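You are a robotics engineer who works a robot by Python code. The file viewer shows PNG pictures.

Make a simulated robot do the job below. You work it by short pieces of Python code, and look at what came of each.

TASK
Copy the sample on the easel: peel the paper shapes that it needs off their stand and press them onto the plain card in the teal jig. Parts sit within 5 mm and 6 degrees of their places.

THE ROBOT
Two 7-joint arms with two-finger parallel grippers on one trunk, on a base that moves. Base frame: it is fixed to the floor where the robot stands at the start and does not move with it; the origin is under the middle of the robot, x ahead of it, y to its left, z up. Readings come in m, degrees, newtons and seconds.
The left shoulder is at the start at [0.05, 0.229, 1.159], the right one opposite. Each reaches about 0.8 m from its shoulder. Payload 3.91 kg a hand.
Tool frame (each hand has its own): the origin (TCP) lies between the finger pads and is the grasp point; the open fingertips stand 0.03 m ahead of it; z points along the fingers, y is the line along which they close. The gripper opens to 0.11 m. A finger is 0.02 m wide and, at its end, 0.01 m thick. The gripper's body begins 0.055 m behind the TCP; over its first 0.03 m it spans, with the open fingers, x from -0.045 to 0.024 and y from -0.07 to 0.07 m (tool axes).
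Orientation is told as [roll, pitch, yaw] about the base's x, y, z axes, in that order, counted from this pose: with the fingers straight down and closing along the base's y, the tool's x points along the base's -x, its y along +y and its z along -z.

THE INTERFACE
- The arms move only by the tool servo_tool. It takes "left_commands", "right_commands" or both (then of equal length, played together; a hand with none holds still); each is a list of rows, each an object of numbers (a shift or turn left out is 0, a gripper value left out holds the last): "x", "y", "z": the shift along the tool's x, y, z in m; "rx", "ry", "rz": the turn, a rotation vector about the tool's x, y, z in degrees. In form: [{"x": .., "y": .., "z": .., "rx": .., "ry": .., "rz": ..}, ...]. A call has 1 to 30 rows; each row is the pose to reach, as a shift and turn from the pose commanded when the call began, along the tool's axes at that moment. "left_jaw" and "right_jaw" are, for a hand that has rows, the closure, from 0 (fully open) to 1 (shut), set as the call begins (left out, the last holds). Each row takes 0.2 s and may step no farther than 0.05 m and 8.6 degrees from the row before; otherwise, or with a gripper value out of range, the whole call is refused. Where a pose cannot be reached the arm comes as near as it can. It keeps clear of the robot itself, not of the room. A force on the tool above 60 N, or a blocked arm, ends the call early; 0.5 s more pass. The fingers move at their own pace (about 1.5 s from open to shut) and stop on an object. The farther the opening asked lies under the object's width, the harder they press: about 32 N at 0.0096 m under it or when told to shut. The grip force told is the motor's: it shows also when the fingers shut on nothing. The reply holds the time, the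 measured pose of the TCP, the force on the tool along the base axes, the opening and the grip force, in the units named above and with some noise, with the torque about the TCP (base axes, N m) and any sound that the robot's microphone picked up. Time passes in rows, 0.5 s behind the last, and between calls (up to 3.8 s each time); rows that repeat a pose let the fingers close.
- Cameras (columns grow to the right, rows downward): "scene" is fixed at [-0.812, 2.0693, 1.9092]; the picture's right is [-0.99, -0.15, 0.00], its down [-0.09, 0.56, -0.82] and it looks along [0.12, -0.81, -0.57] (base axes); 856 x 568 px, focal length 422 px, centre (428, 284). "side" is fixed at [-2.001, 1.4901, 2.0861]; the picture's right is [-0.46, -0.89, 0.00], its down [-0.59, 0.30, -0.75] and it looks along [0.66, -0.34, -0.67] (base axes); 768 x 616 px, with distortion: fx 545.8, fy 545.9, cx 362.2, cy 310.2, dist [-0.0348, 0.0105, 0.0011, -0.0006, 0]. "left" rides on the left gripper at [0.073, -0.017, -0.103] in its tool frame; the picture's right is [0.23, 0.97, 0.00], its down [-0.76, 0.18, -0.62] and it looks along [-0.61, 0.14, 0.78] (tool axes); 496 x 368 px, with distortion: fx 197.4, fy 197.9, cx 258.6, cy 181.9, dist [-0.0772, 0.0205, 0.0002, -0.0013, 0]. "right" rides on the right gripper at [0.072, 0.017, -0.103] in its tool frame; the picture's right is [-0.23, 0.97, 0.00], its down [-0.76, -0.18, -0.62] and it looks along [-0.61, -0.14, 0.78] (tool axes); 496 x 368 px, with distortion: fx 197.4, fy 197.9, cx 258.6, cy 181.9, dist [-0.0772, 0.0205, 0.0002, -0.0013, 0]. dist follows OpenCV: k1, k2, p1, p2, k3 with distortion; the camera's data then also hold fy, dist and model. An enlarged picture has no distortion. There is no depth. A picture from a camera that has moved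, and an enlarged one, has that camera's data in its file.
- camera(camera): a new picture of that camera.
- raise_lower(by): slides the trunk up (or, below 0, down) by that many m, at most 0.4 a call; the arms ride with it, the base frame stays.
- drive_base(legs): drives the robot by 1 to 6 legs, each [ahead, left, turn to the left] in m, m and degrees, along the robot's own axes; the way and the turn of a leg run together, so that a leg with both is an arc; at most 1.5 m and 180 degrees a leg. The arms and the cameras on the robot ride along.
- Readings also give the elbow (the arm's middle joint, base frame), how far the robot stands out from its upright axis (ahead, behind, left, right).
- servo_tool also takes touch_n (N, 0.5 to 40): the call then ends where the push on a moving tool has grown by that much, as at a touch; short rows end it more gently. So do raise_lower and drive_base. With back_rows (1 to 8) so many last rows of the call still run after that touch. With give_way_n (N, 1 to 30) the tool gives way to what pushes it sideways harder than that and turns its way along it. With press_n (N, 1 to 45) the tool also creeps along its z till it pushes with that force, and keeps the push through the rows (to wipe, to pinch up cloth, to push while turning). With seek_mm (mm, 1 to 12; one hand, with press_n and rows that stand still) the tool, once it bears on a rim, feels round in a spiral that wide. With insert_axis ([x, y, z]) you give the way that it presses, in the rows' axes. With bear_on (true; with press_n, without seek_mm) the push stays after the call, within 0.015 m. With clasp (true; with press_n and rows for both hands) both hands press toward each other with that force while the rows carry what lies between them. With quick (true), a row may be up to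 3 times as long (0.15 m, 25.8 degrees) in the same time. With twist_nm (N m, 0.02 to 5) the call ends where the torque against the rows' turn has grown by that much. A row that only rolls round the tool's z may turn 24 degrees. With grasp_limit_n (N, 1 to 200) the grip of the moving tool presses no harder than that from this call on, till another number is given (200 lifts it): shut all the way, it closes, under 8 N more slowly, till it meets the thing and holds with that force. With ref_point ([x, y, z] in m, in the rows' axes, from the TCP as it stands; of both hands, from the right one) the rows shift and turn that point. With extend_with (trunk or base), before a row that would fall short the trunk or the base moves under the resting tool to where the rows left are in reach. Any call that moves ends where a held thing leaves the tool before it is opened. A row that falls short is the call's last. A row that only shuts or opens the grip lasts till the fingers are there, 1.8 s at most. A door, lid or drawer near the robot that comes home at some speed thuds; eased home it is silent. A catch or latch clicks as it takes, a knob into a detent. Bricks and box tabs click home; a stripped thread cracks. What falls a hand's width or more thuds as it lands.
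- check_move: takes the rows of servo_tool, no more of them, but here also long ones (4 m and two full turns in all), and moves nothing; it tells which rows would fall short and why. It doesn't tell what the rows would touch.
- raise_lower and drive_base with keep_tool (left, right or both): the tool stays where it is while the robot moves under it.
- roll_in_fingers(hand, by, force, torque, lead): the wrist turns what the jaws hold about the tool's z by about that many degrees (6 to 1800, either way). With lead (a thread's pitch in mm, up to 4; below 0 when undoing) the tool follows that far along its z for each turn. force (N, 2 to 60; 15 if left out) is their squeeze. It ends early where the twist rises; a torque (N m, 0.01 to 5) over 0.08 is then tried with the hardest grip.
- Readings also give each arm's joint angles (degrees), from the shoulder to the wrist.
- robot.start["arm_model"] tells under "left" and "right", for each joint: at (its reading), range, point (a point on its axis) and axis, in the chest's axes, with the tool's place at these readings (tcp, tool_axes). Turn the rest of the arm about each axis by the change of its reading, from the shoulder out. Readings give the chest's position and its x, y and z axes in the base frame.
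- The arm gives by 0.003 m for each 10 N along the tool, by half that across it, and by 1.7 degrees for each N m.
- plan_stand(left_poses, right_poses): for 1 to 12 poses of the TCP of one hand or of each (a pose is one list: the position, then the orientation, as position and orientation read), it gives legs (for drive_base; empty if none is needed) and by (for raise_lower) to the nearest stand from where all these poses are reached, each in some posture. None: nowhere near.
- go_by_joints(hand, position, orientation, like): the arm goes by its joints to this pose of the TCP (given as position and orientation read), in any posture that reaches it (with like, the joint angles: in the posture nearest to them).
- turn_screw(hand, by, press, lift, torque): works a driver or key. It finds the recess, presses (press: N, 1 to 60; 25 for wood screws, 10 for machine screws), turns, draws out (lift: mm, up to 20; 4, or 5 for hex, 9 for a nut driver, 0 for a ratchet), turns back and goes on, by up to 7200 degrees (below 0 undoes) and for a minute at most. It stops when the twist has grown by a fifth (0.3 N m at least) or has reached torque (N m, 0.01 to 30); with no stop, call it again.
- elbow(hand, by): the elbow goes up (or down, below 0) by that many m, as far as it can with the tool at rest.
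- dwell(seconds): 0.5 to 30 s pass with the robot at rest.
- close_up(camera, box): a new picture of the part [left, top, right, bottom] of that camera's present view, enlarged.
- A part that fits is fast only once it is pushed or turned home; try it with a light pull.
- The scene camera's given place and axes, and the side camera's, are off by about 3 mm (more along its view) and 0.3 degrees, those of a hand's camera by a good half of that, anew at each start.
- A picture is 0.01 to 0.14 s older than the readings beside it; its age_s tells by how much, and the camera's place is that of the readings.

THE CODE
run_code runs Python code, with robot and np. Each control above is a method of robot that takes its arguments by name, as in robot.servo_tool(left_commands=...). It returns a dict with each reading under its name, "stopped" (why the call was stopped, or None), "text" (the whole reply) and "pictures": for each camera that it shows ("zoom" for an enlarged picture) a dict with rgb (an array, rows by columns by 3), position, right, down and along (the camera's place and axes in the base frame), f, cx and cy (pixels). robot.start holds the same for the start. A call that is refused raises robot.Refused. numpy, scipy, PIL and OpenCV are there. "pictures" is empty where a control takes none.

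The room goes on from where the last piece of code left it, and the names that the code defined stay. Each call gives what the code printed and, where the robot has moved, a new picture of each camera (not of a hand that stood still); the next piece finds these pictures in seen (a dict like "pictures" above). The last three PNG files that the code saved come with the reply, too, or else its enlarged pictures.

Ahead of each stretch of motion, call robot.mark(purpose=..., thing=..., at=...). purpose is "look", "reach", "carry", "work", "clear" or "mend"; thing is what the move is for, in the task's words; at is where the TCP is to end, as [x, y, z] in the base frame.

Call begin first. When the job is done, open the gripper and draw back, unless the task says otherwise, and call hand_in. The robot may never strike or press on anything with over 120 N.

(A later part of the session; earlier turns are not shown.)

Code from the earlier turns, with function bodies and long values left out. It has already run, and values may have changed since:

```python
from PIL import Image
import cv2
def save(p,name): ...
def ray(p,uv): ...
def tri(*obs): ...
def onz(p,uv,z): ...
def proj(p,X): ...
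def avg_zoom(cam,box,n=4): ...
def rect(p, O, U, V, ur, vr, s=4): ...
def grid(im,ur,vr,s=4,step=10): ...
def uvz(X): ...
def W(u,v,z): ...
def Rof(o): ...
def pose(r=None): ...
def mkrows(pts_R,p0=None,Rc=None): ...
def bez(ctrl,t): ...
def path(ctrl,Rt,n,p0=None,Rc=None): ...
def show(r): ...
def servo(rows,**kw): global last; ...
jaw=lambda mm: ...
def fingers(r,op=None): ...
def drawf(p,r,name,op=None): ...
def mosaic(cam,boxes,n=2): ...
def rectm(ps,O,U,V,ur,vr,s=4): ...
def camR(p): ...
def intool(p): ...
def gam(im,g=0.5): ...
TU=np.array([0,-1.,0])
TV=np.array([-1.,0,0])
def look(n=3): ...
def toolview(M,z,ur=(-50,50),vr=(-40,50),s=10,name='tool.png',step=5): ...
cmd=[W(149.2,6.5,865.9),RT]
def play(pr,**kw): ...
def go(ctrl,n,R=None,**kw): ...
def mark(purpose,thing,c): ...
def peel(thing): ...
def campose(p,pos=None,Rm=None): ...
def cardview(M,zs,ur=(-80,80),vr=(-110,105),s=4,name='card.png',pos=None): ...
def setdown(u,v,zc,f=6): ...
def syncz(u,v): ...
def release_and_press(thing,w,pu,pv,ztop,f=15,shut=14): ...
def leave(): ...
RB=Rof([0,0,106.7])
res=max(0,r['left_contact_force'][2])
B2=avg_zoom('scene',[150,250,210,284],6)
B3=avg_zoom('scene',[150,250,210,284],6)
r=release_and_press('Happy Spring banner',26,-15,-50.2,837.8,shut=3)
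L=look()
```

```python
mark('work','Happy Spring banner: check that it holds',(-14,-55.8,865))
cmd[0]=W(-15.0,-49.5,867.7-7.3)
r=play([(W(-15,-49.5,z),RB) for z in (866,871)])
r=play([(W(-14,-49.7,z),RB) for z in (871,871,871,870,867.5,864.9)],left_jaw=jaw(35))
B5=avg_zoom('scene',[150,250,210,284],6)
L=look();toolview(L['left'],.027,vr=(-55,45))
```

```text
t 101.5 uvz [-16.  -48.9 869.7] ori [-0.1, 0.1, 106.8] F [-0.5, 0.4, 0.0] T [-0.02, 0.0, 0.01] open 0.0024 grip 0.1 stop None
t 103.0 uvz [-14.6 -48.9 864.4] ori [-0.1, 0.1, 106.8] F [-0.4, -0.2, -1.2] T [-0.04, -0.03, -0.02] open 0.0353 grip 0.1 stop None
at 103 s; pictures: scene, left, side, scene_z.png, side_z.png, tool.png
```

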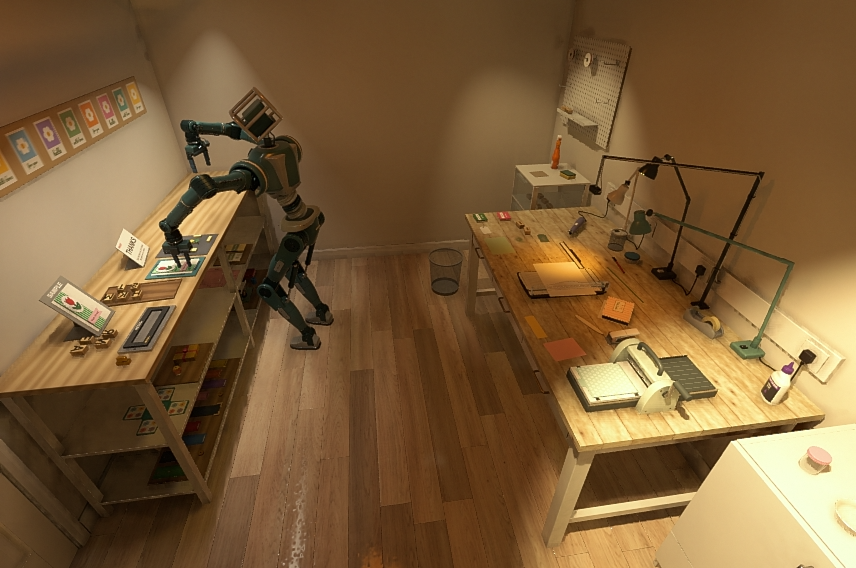

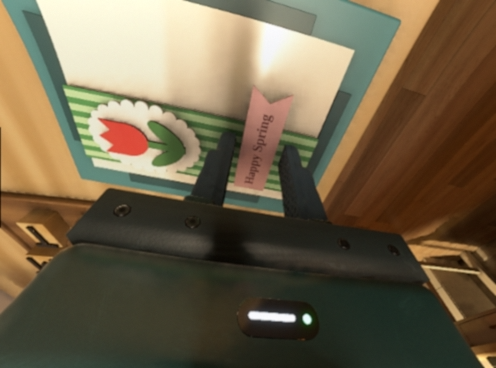

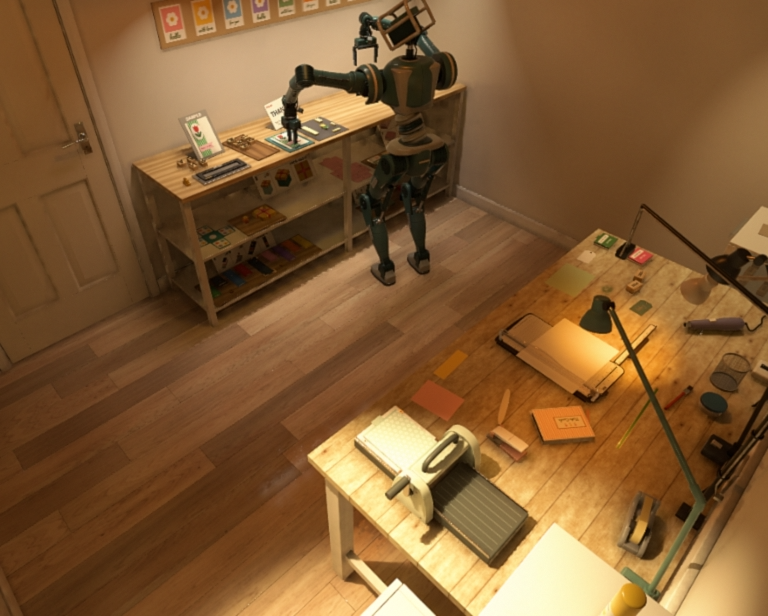

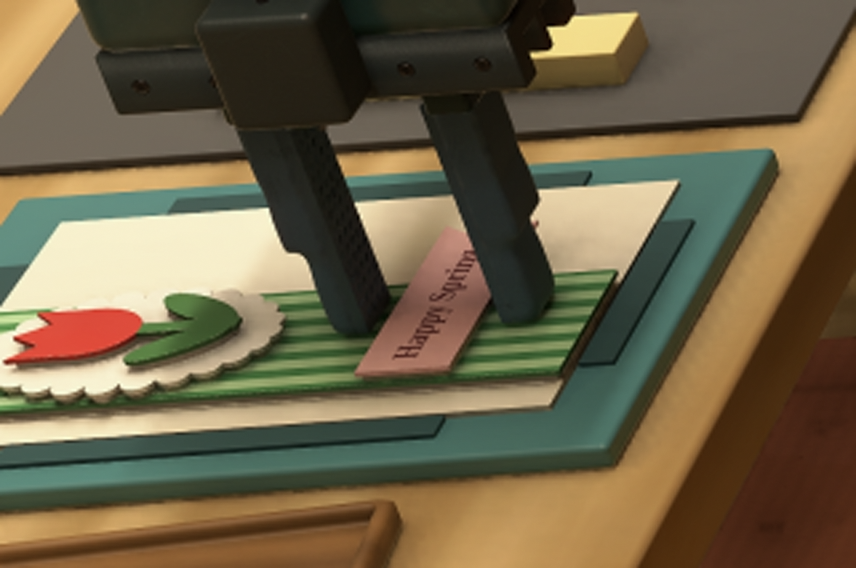

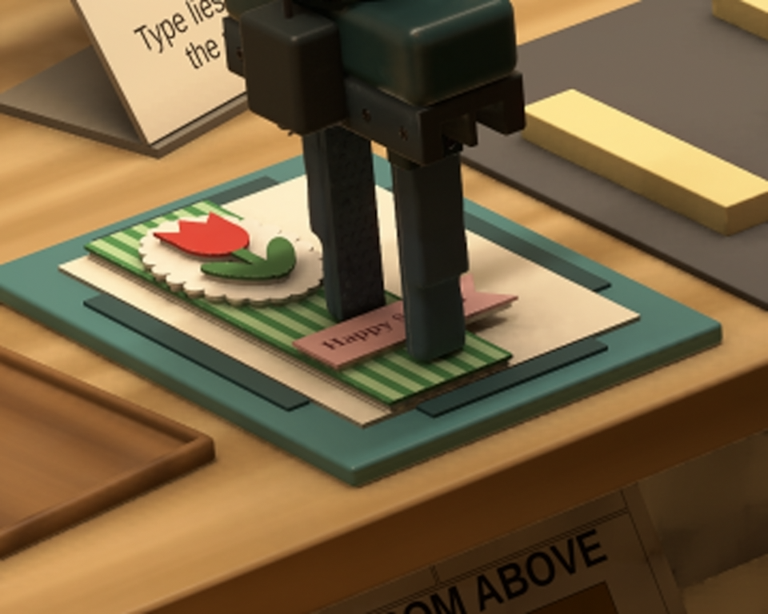

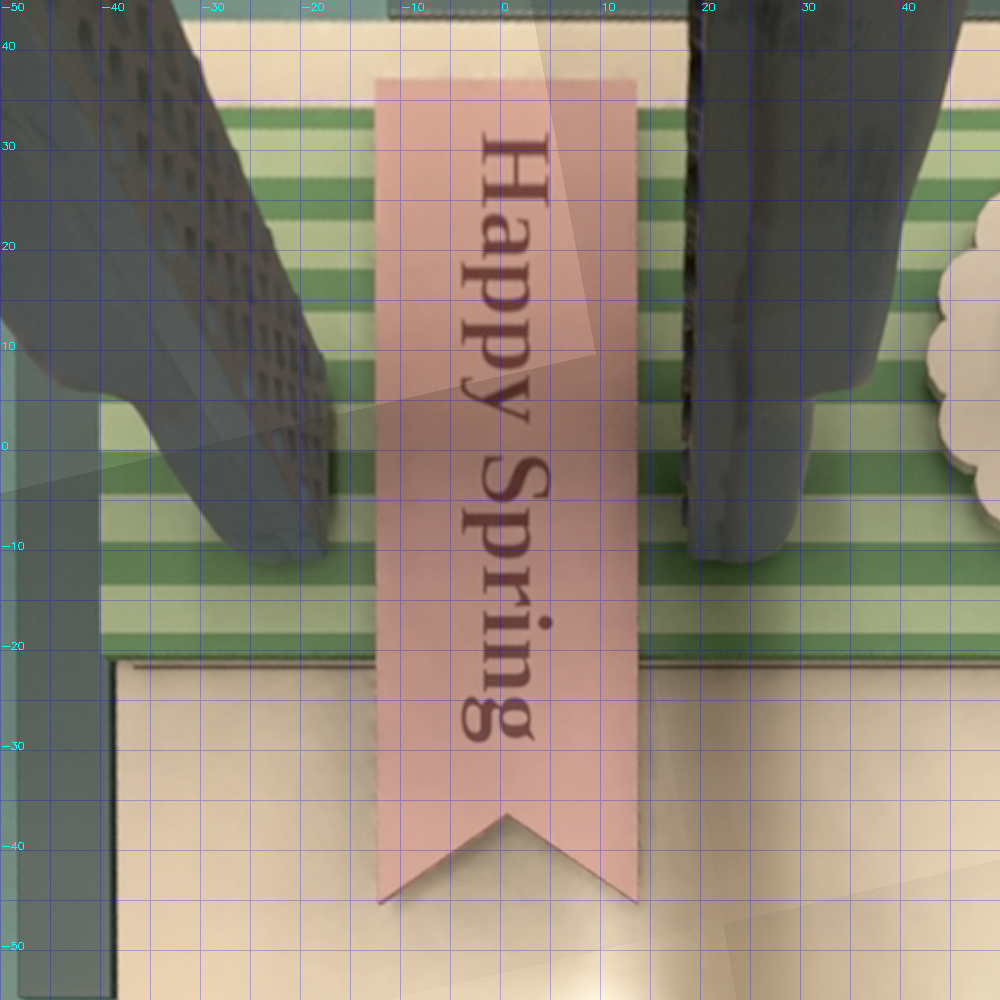

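```python
r=servo([dict(y=y/1000) for y in (2,3.8,4.5,5,5.4,5.8,6.2,6.6,7.0)],touch_n=2.0);print(r['text'])
B6=avg_zoom('scene',[150,250,210,284],6)
L=look();toolview(L['left'],.027,vr=(-55,45))
save(B6,'b1.png')
Image.fromarray(np.clip(np.abs(B6['rgb'].astype(int)-B5['rgb'])*4,0,255).astype(np.uint8)).save('bd.png')
```

```text
t 105.0 uvz [-14.  -57.3 865.3] ori [-0.1, 0.1, 106.8] F [-0.3, 0.2, -0.7] T [0.01, 0.02, 0.01] open 0.0353 grip 0.1 stop None
t: 105.0
left_position: [0.5646, 0.5709, 0.8653]
left_orientation: [-0.1, 0.1, 106.8]
left_contact_force: [-0.3, 0.2, -0.7]
left_ft_torque: [0.01, 0.02, 0.01]
left_opening: 0.0353
left_grasp_force: 0.1
left_joint angles: [6.3, 109.7, -45.7, 108.0, -79.4, 48.0, -68.6]
left_elbow: [0.3392, 0.5727, 1.2509]
right_position: [0.6996, 0.0799, 1.1571]
right_orientation: [0.1, 0.0, 0.0]
right_contact_force: [-0.3, -0.4, -1.0]
right_ft_torque: [0.01, 0.0, -0.03]
right_opening: 0.11
right_grasp_force: 0.0
right_joint angles: [106.8, 6.2, -76.5, 81.7, -75.0, 107.0, -100.2]
right_elbow: [0.6292, -0.1997, 1.2526]
left joints allow a turn about the tool's z of: [100.0, -320.0]
trunk travel left (down, up): [-0.38, 0.123]
robot x, y, heading: [0.284, 0.0478, 0.1]
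stands out: [0.46, 0.295, 0.588, 0.305]
chest position: [0.2842, 0.0455, 1.1616]
chest axes: [[1.0, 0.0, 0.0], [0.0, 1.0, 0.0], [0.0, 0.0, 1.0]]
at 105 s; pictures: scene, left, side, tool.png, b1.png, bd.png
```

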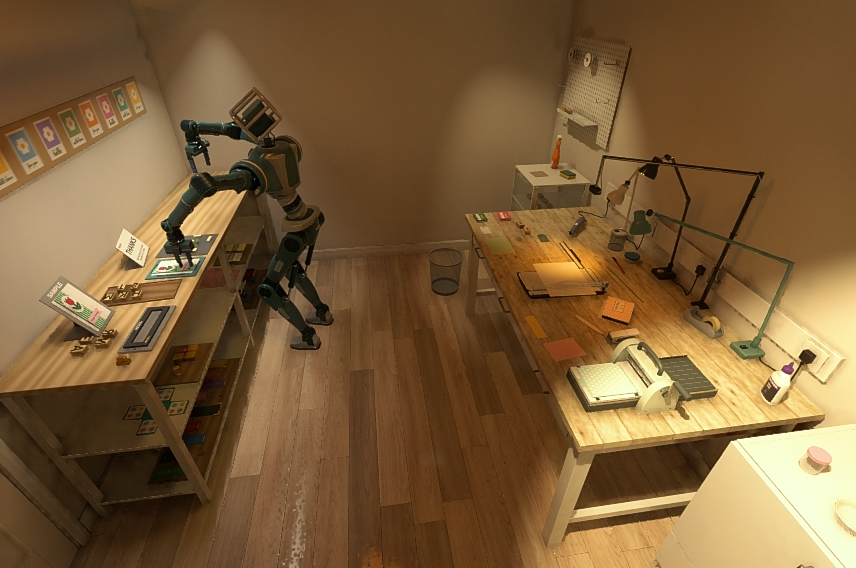

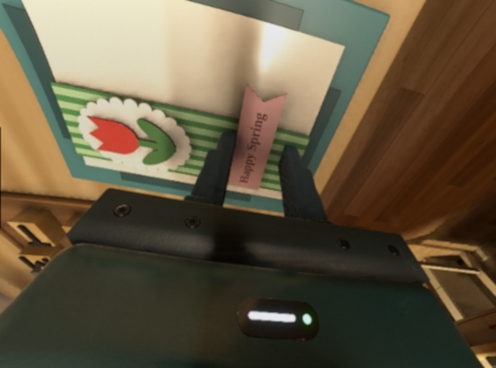

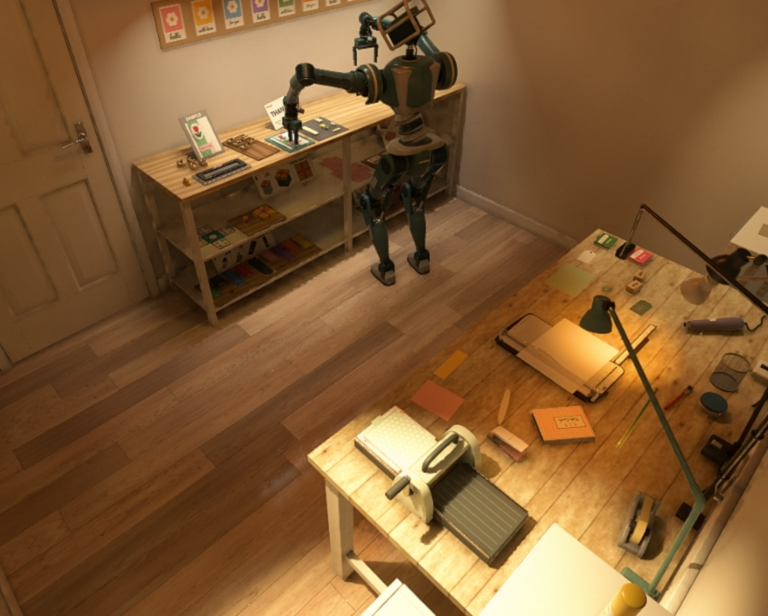

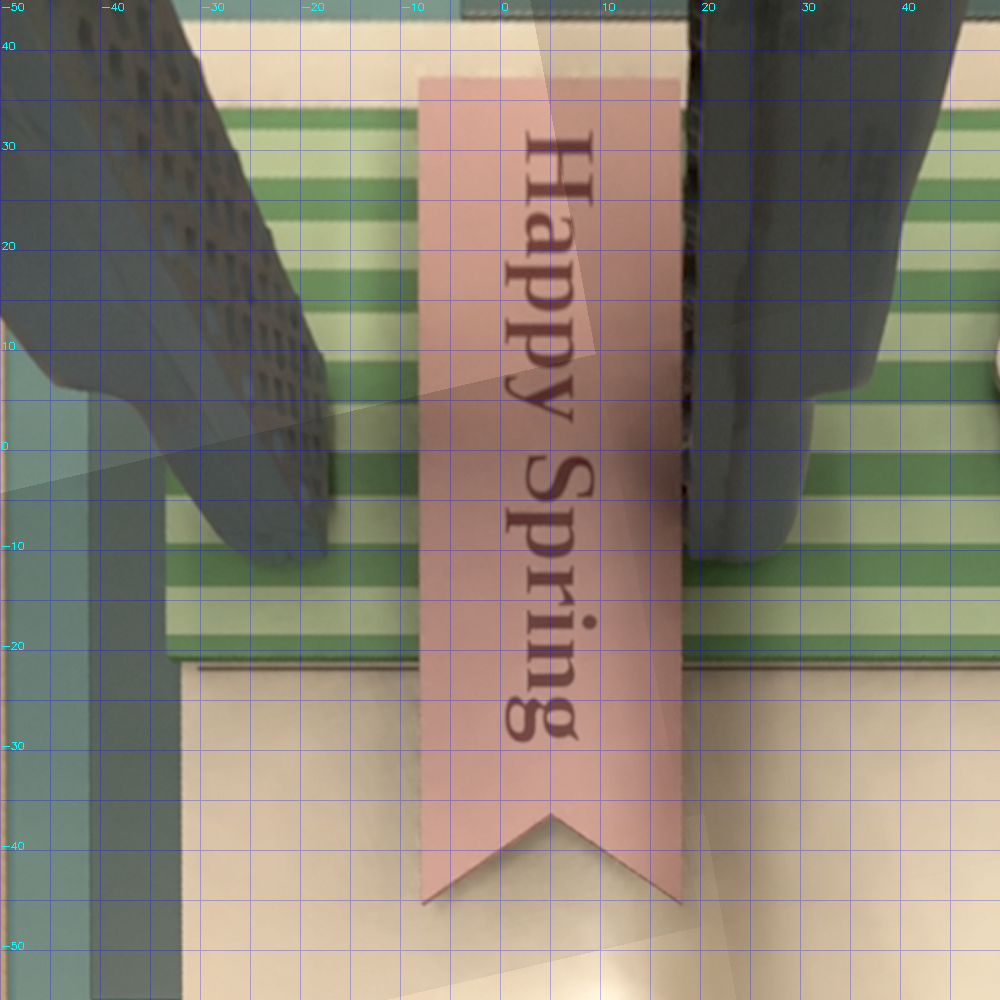

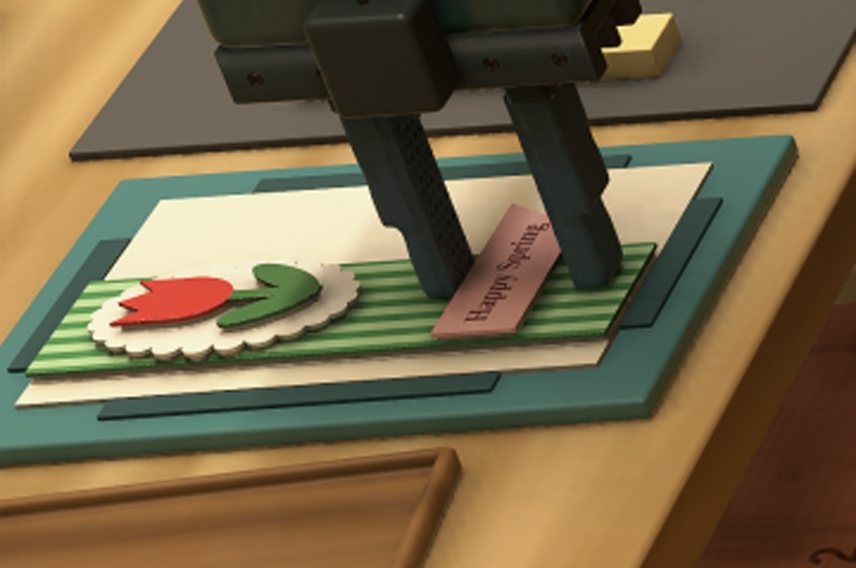

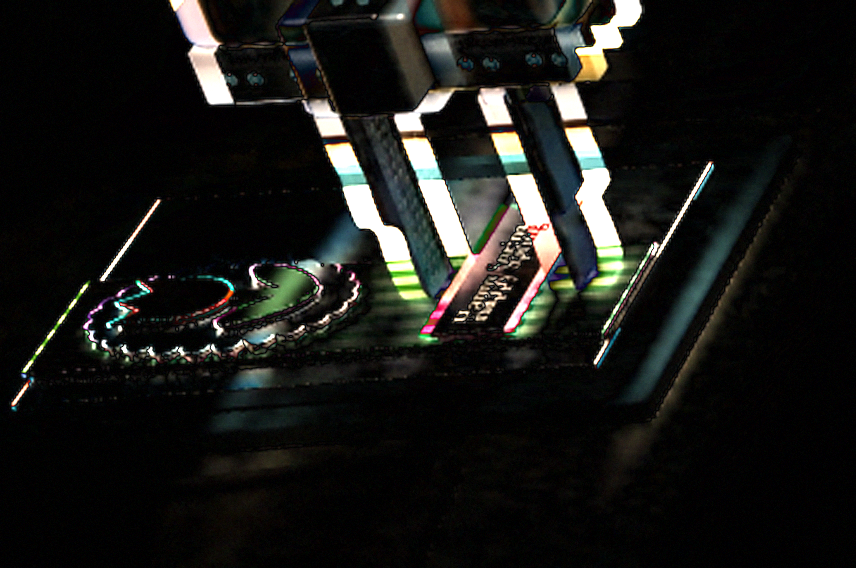

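```python
cmd[0]=W(-14.3,-56.3,864.8)
mark('work','Happy Spring banner: press it onto the card',(-18,-52.2,868))
r=play([(W(-14.3,-55,866),RB),(W(-15,-53.8,870),RB),(W(-16,-53,873),RB)])
r=play([(W(u,-52.2,z),RB) for u,z in ((-17,873),(-18,873),(-18,872.5),(-18,871.5),(-18,870.5),(-18,869.5),(-18,868.7),(-18,868.5))],left_jaw=jaw(3))
r=servo([dict(z=0.0)]*16,press_n=30);print(r['left_mean force'])
L=look();cardview(L['left'],[829.7,837.6],ur=(-80,80),vr=(-105,100),s=4,pos=np.array(r['left_position']))
```

```text
t 106.0 uvz [-15.1 -54.7 872.4] ori [0.0, 0.2, 106.8] F [-1.3, -1.1, -0.3] T [-0.01, 0.01, -0.05] open 0.0353 grip 0.0 stop None
t 107.7 uvz [-19.  -52.4 868. ] ori [0.0, 0.2, 106.8] F [0.0, 0.0, -0.2] T [-0.02, -0.01, 0.01] open 0.0048 grip 0.1 stop None
t 111.1 uvz [-18.4 -52.4 867.1] ori [-0.5, -0.3, 106.7] F [-5.4, -0.4, 31.2] T [-0.09, 0.19, -0.02] open 0.0048 grip 0.0 stop None
[-3.97, -0.43, 26.79]
at 111 s; pictures: scene, left, side, scene_z.png, side_z.png, card.png
```

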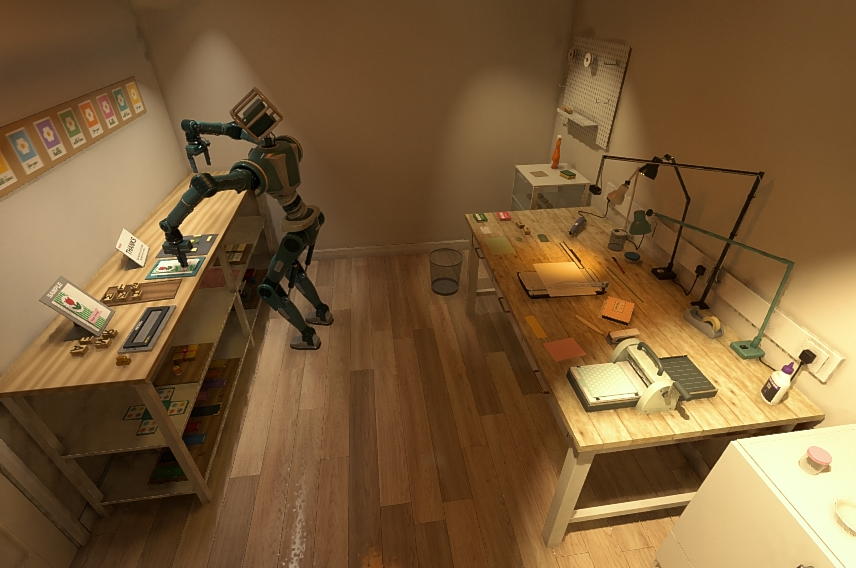

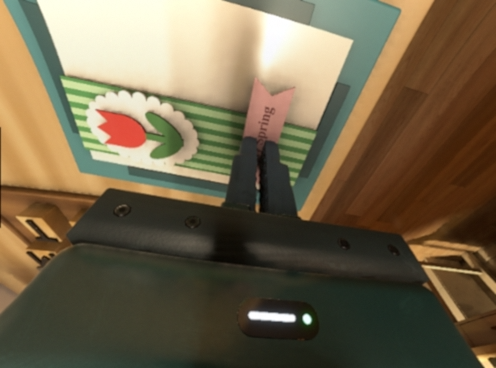

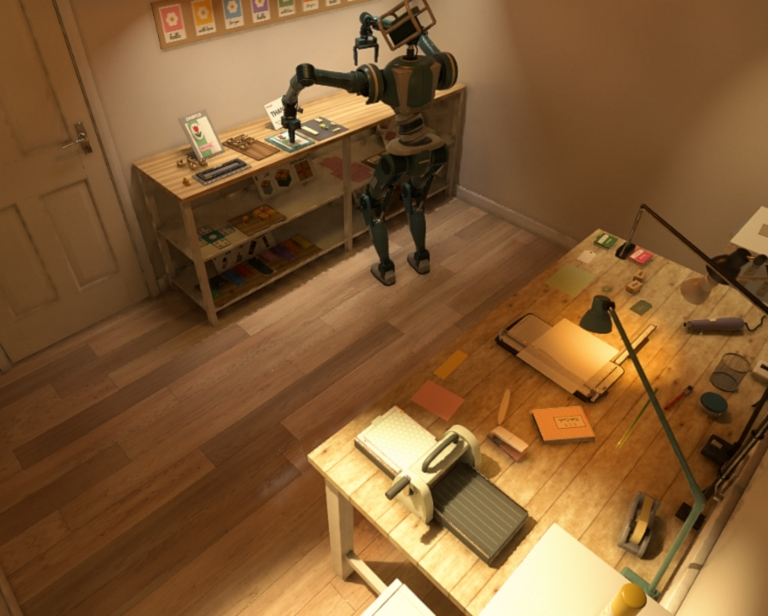

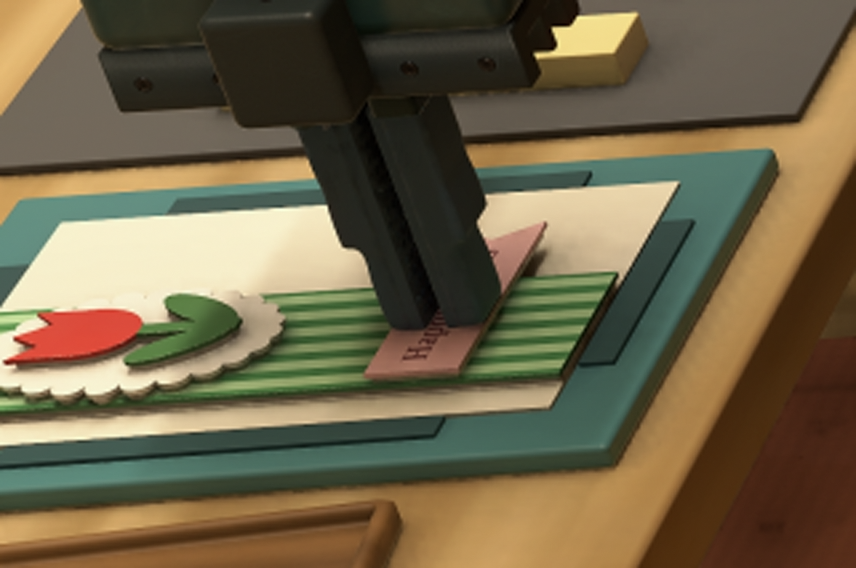

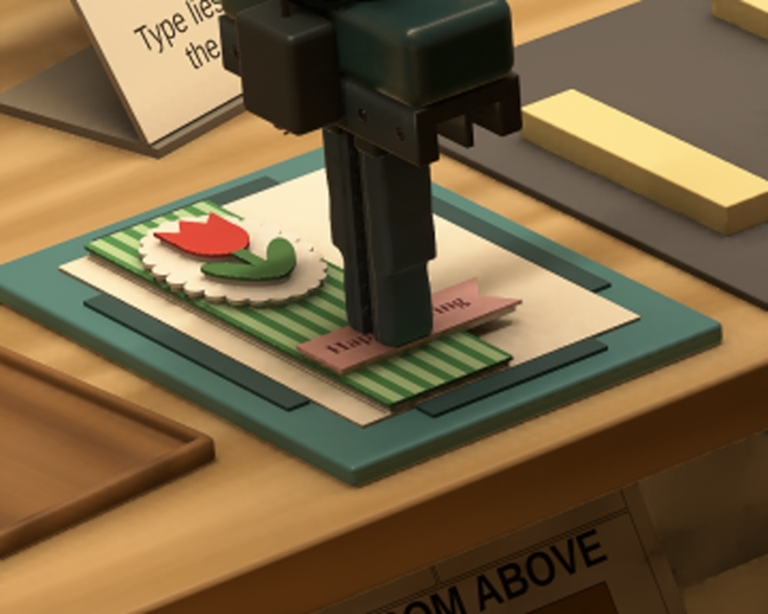

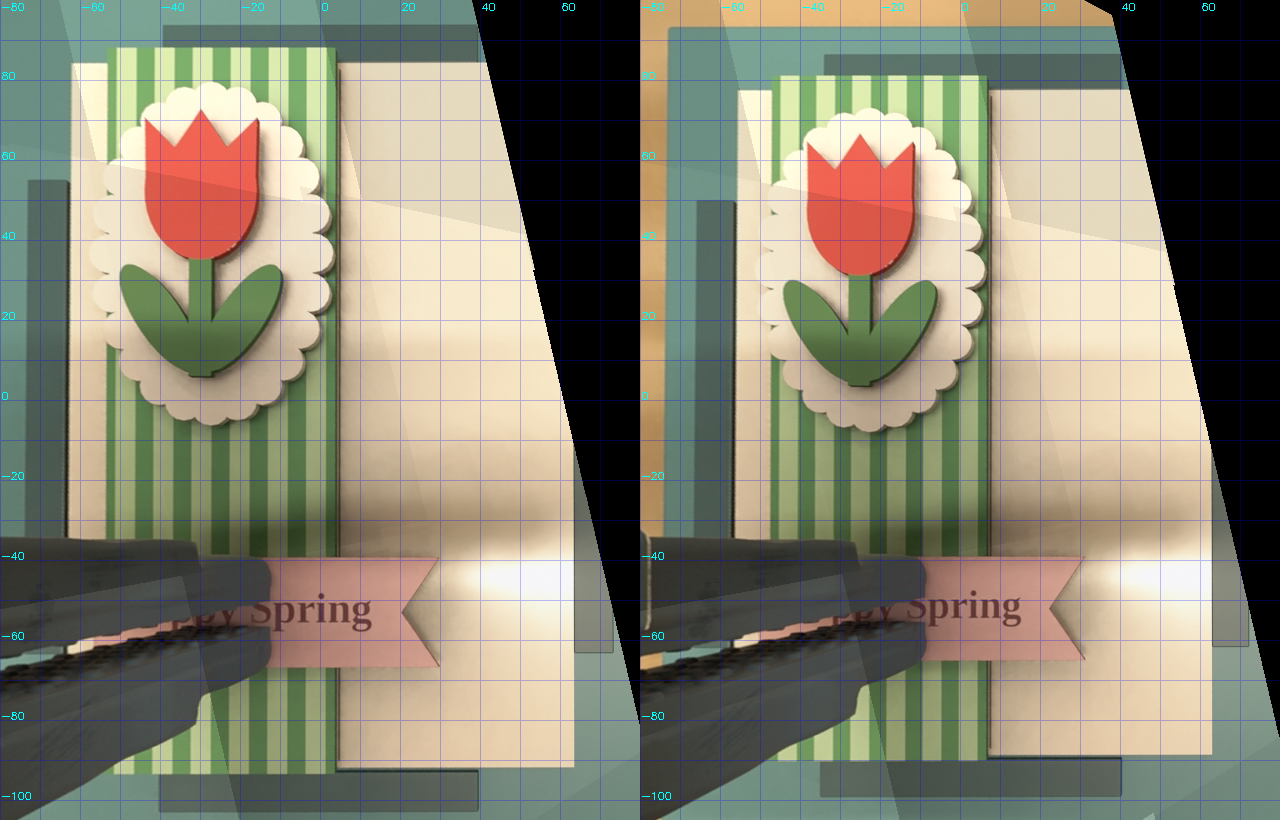

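```python
mark('work','Happy Spring banner: check that it holds',(-14,-48,865))
cmd[0]=W(-18.5,-52.4,867.4-14.5)
r=play([(W(-18.5,-52.4,z),RB) for z in (859,866,871)])
cmd[0][2]=0.5*(cmd[0][2]+r['left_position'][2])
r=play([(W(-14.5,-52.0,z),RB) for z in (871,871,871,870,867.5,865.0)],left_jaw=jaw(34))
B7=avg_zoom('scene',[150,250,210,284],6)
L=look();toolview(L['left'],.027,vr=(-55,45))
save(B7,'b1.png')
Image.fromarray(np.clip(np.abs(B7['rgb'].astype(int)-B5['rgb'])*4,0,255).astype(np.uint8)).save('bd.png')
```

```text
t 112.3 uvz [-19.7 -53.9 871.6] ori [0.0, 0.1, 106.7] F [0.3, 0.3, -0.2] T [0.02, 0.0, -0.01] open 0.0048 grip 0.0 stop None
t 114.0 uvz [-14.1 -52.2 864.4] ori [-0.1, 0.2, 106.7] F [0.6, -0.2, 0.0] T [-0.02, 0.0, 0.0] open 0.0335 grip 0.1 stop None
at 114 s; pictures: scene, left, side, tool.png, b1.png, bd.png
```

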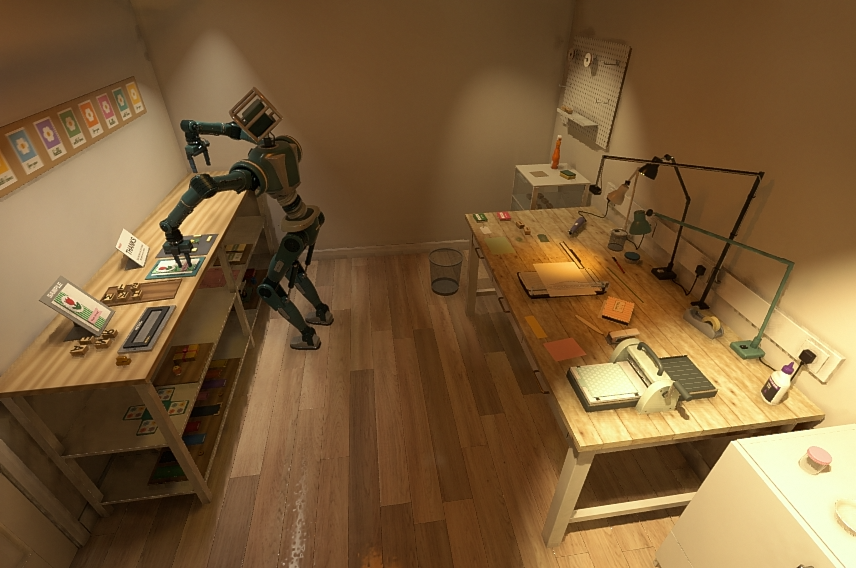

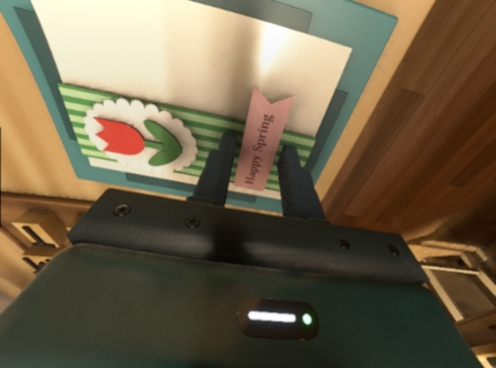

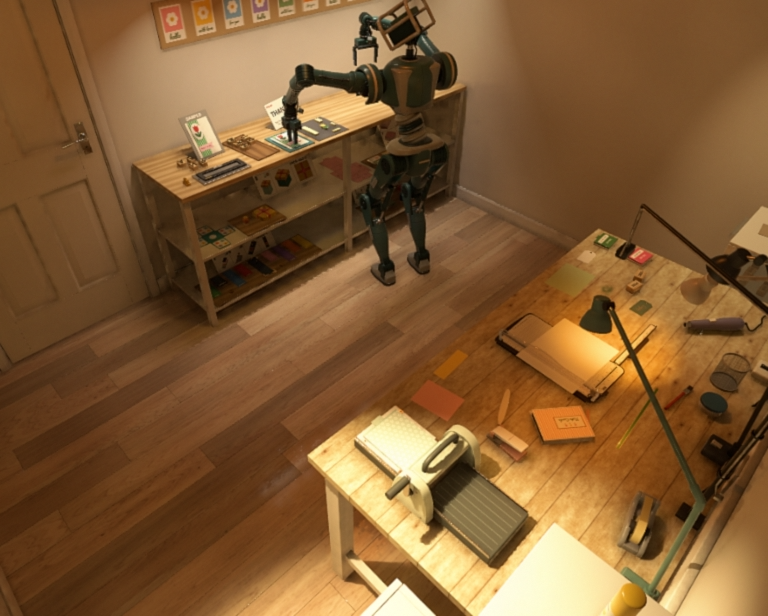

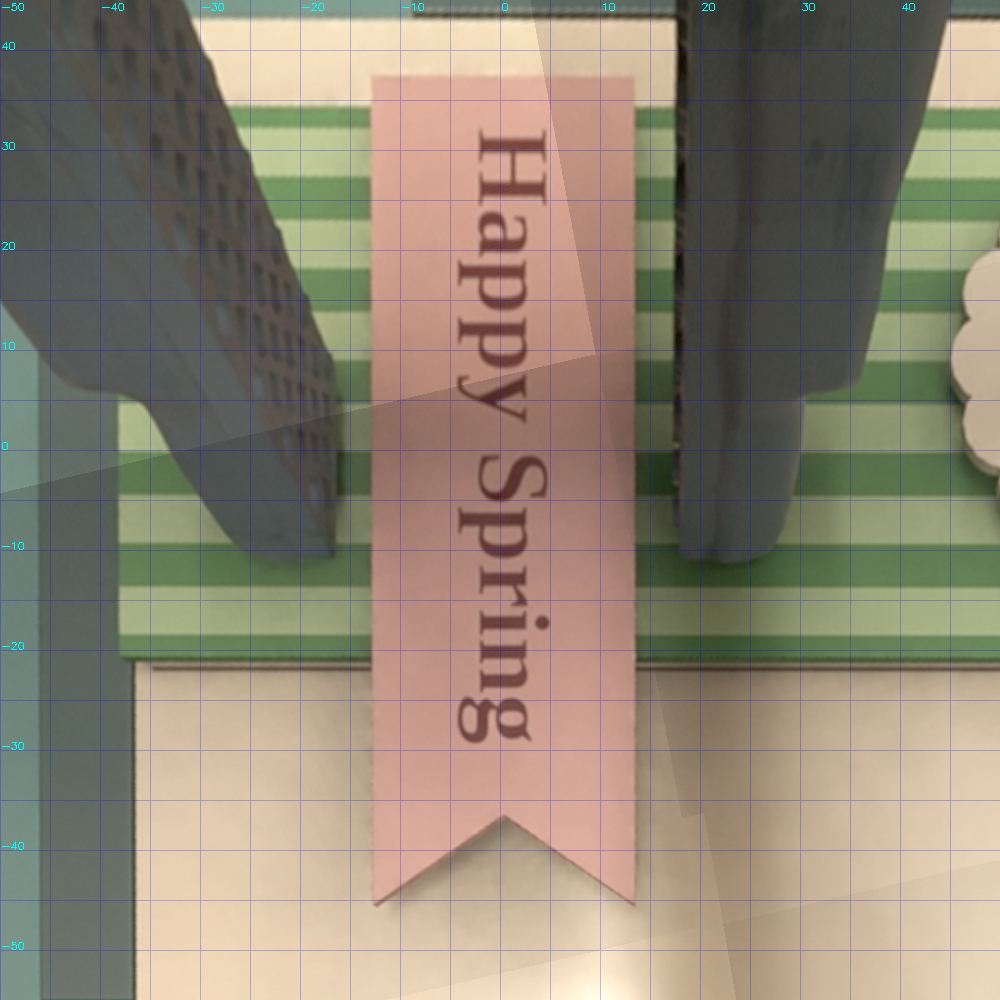

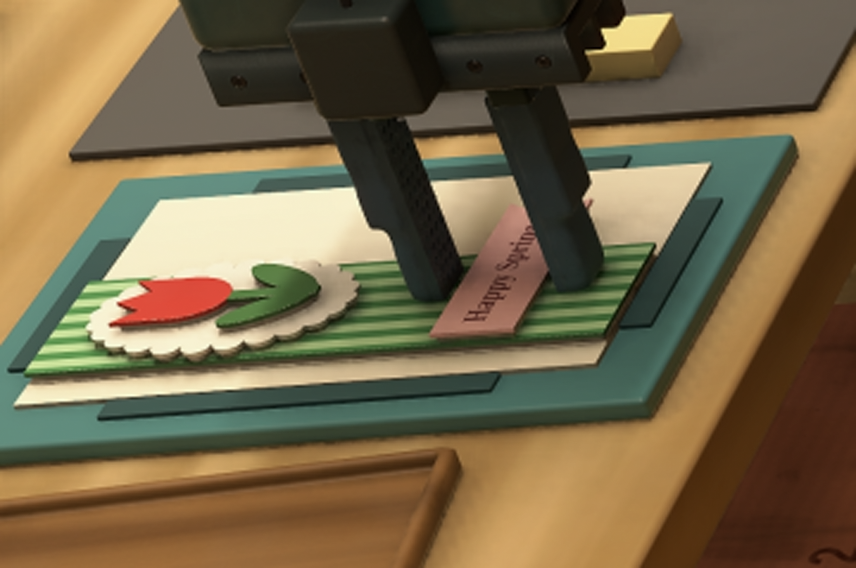

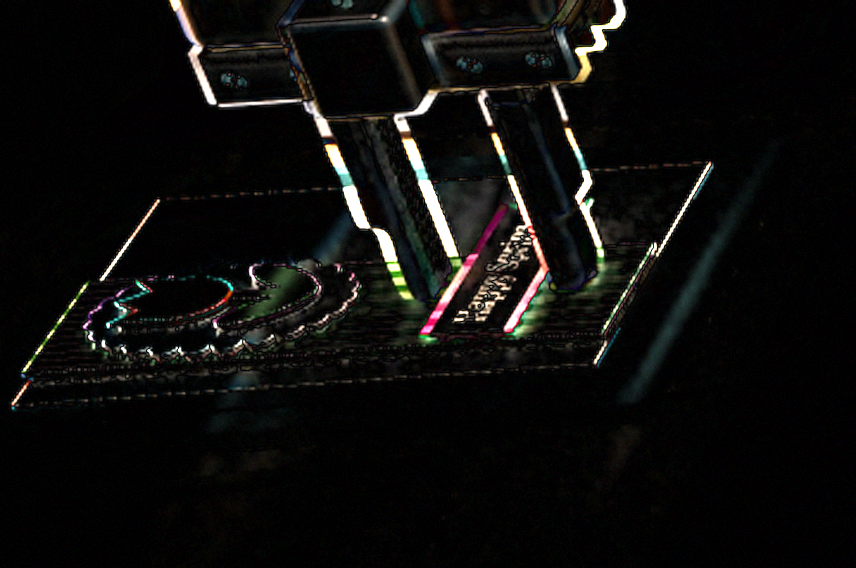

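```python
def edges():
    ps=[intool(avg_zoom('left',b,2)) for b in ([235,80,305,132],[295,95,365,147])]
    s=20;im=rectm(ps,np.array([0,0,.027]),TU,TV,(-58,20),(-35,-31),s).astype(float).mean(0)
    g=np.linalg.norm(np.gradient(cv2.GaussianBlur(im[None],(0,0),2)[0],axis=0),axis=1);x=-58+np.arange(len(g))/s
    from scipy.signal import find_peaks
    pk,_=find_peaks(g,height=2.0,distance=5)
    return [(round(float(x[i]),2),round(float(g[i]),1)) for i in pk]
print(edges())
tot=0
for d in (4.1,0.5,0.4):
    tot+=d
    r=servo(([dict(y=-0.002),dict(y=-0.0035)] if d>1 else [])+[dict(y=-d/1000)]*3,touch_n=3.0)
    print(tot,r.get('left_mean force'),edges())
    if r['stopped'] or abs(r['left_mean force'][0])>2: break
```

```text
[(-54.5, 15.1), (-53.6, 2.1), (-46.15, 9.9), (-45.85, 2.5), (-36.85, 9.6), (-36.45, 38.3), (-12.75, 7.0), (13.4, 20.0), (13.8, 9.9)]
t 115.1 uvz [-13.1 -49.7 863.3] ori [-0.1, 0.1, 106.7] F [0.2, -0.2, -0.5] T [-0.02, 0.0, 0.03] open 0.0335 grip 0.0 stop None
4.1 [0.25, -0.04, -0.02] [(-57.4, 14.8), (-56.55, 2.3), (-49.2, 10.2), (-48.9, 2.4), (-39.95, 9.7), (-39.55, 37.9), (-16.1, 6.5), (10.0, 24.2), (10.6, 15.0)]
t 115.9 uvz [-13.1 -49.7 863.3] ori [-0.1, 0.2, 106.7] F [0.5, 0.1, 0.8] T [-0.02, 0.0, 0.0] open 0.0335 grip 0.1 stop None
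4.6 [0.2, -0.1, -0.06] [(-57.4, 14.9), (-56.5, 2.3), (-49.15, 10.8), (-48.85, 2.4), (-39.9, 9.9), (-39.5, 38.9), (-16.05, 7.9), (10.05, 27.6), (10.7, 16.7)]
t 116.7 uvz [-14.7 -47.8 863.6] ori [0.0, 0.2, 106.7] F [0.1, -0.4, 0.1] T [0.01, 0.01, -0.02] open 0.0335 grip 0.2 stop None
5.0 [-0.06, -0.04, 0.66] [(-57.6, 2.3), (-50.25, 11.3), (-49.95, 2.1), (-40.95, 9.6), (-40.0, 33.7), (-16.5, 6.8), (9.65, 25.3), (10.3, 14.9)]
at 117 s; pictures: scene, left, side, 688_zoom.png, 689_zoom.png, 690_zoom.png
```

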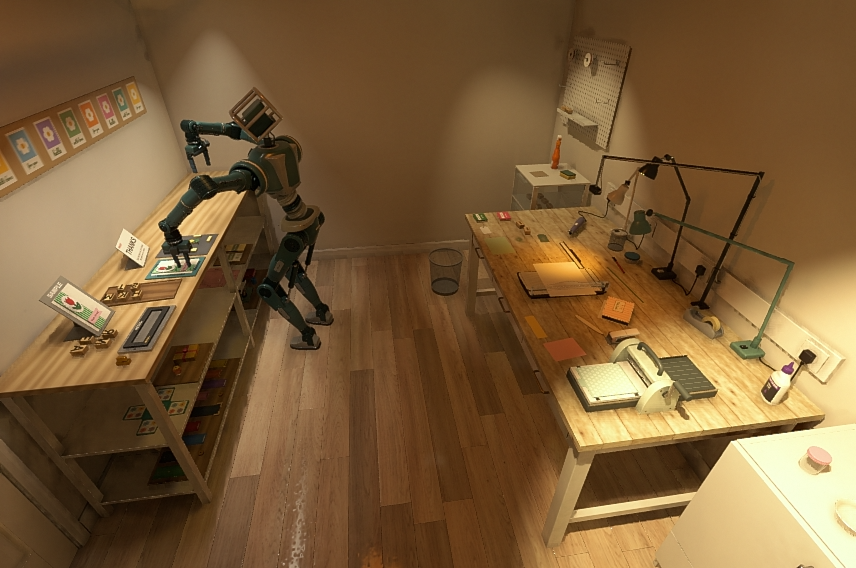

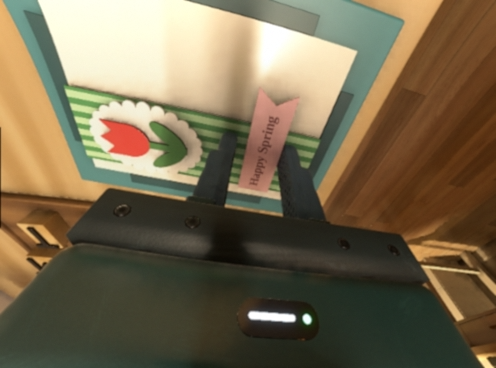

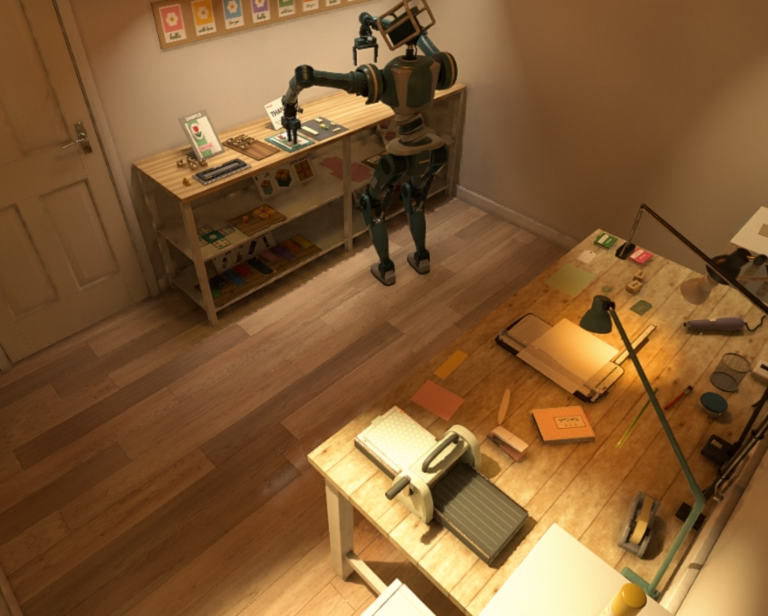

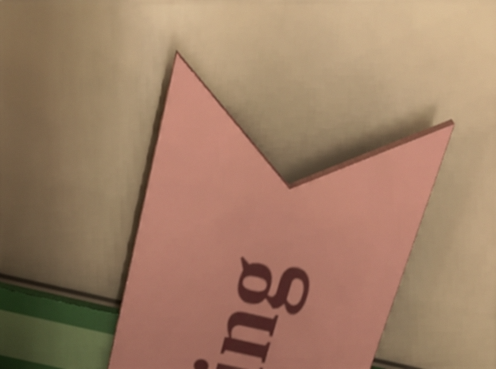

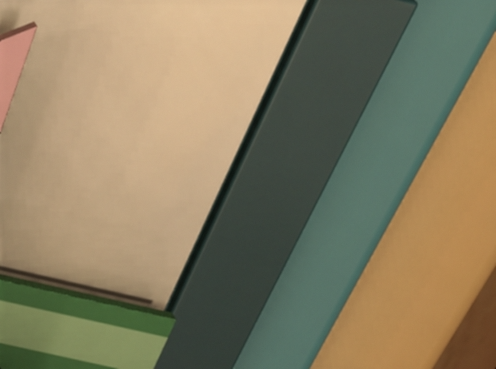

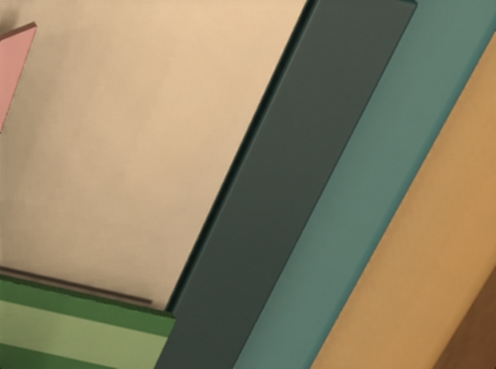

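```python
def rel(e):
    card=max([x for x in e if -45<x[0]<-33],key=lambda x:x[1])[0];ban=max([x for x in e if 5<x[0]<16],key=lambda x:x[1])[0];return ban-card
for d in (0.35,)*5:
    tot+=d
    r=servo([dict(y=-d/1000)]*4,touch_n=3.0)
    e=edges();print(round(tot,2),r.get('left_mean force'),e,'rel',rel(e))
    if r['stopped'] or abs(r['left_mean force'][0])>2.3 or rel(e)>50.2: break
L=look();toolview(L['left'],.027,vr=(-55,45))
```

```text
t 117.7 uvz [-14.8 -47.8 863.7] ori [0.0, 0.1, 106.7] F [0.1, 0.4, 0.1] T [0.01, 0.03, 0.0] open 0.0338 grip 0.1 stop None
5.35 [-0.08, -0.07, 0.1] [(-57.65, 2.1), (-50.25, 10.5), (-49.95, 2.0), (-41.0, 9.0), (-40.05, 32.3), (-16.55, 7.5), (9.65, 27.1), (10.3, 15.7)] rel 49.699999999999996
t 118.7 uvz [-14.4 -46.9 863.4] ori [-0.1, 0.2, 106.7] F [-0.3, 0.0, -0.1] T [0.0, -0.02, -0.01] open 0.0333 grip 0.3 stop None
5.7 [0.08, 0.03, 0.09] [(-51.3, 11.6), (-42.0, 9.2), (-41.05, 34.0), (-16.35, 7.4), (9.8, 26.6), (10.45, 15.8)] rel 50.849999999999994
at 119 s; pictures: scene, side, scene_z.png, side_z.png, tool.png
```

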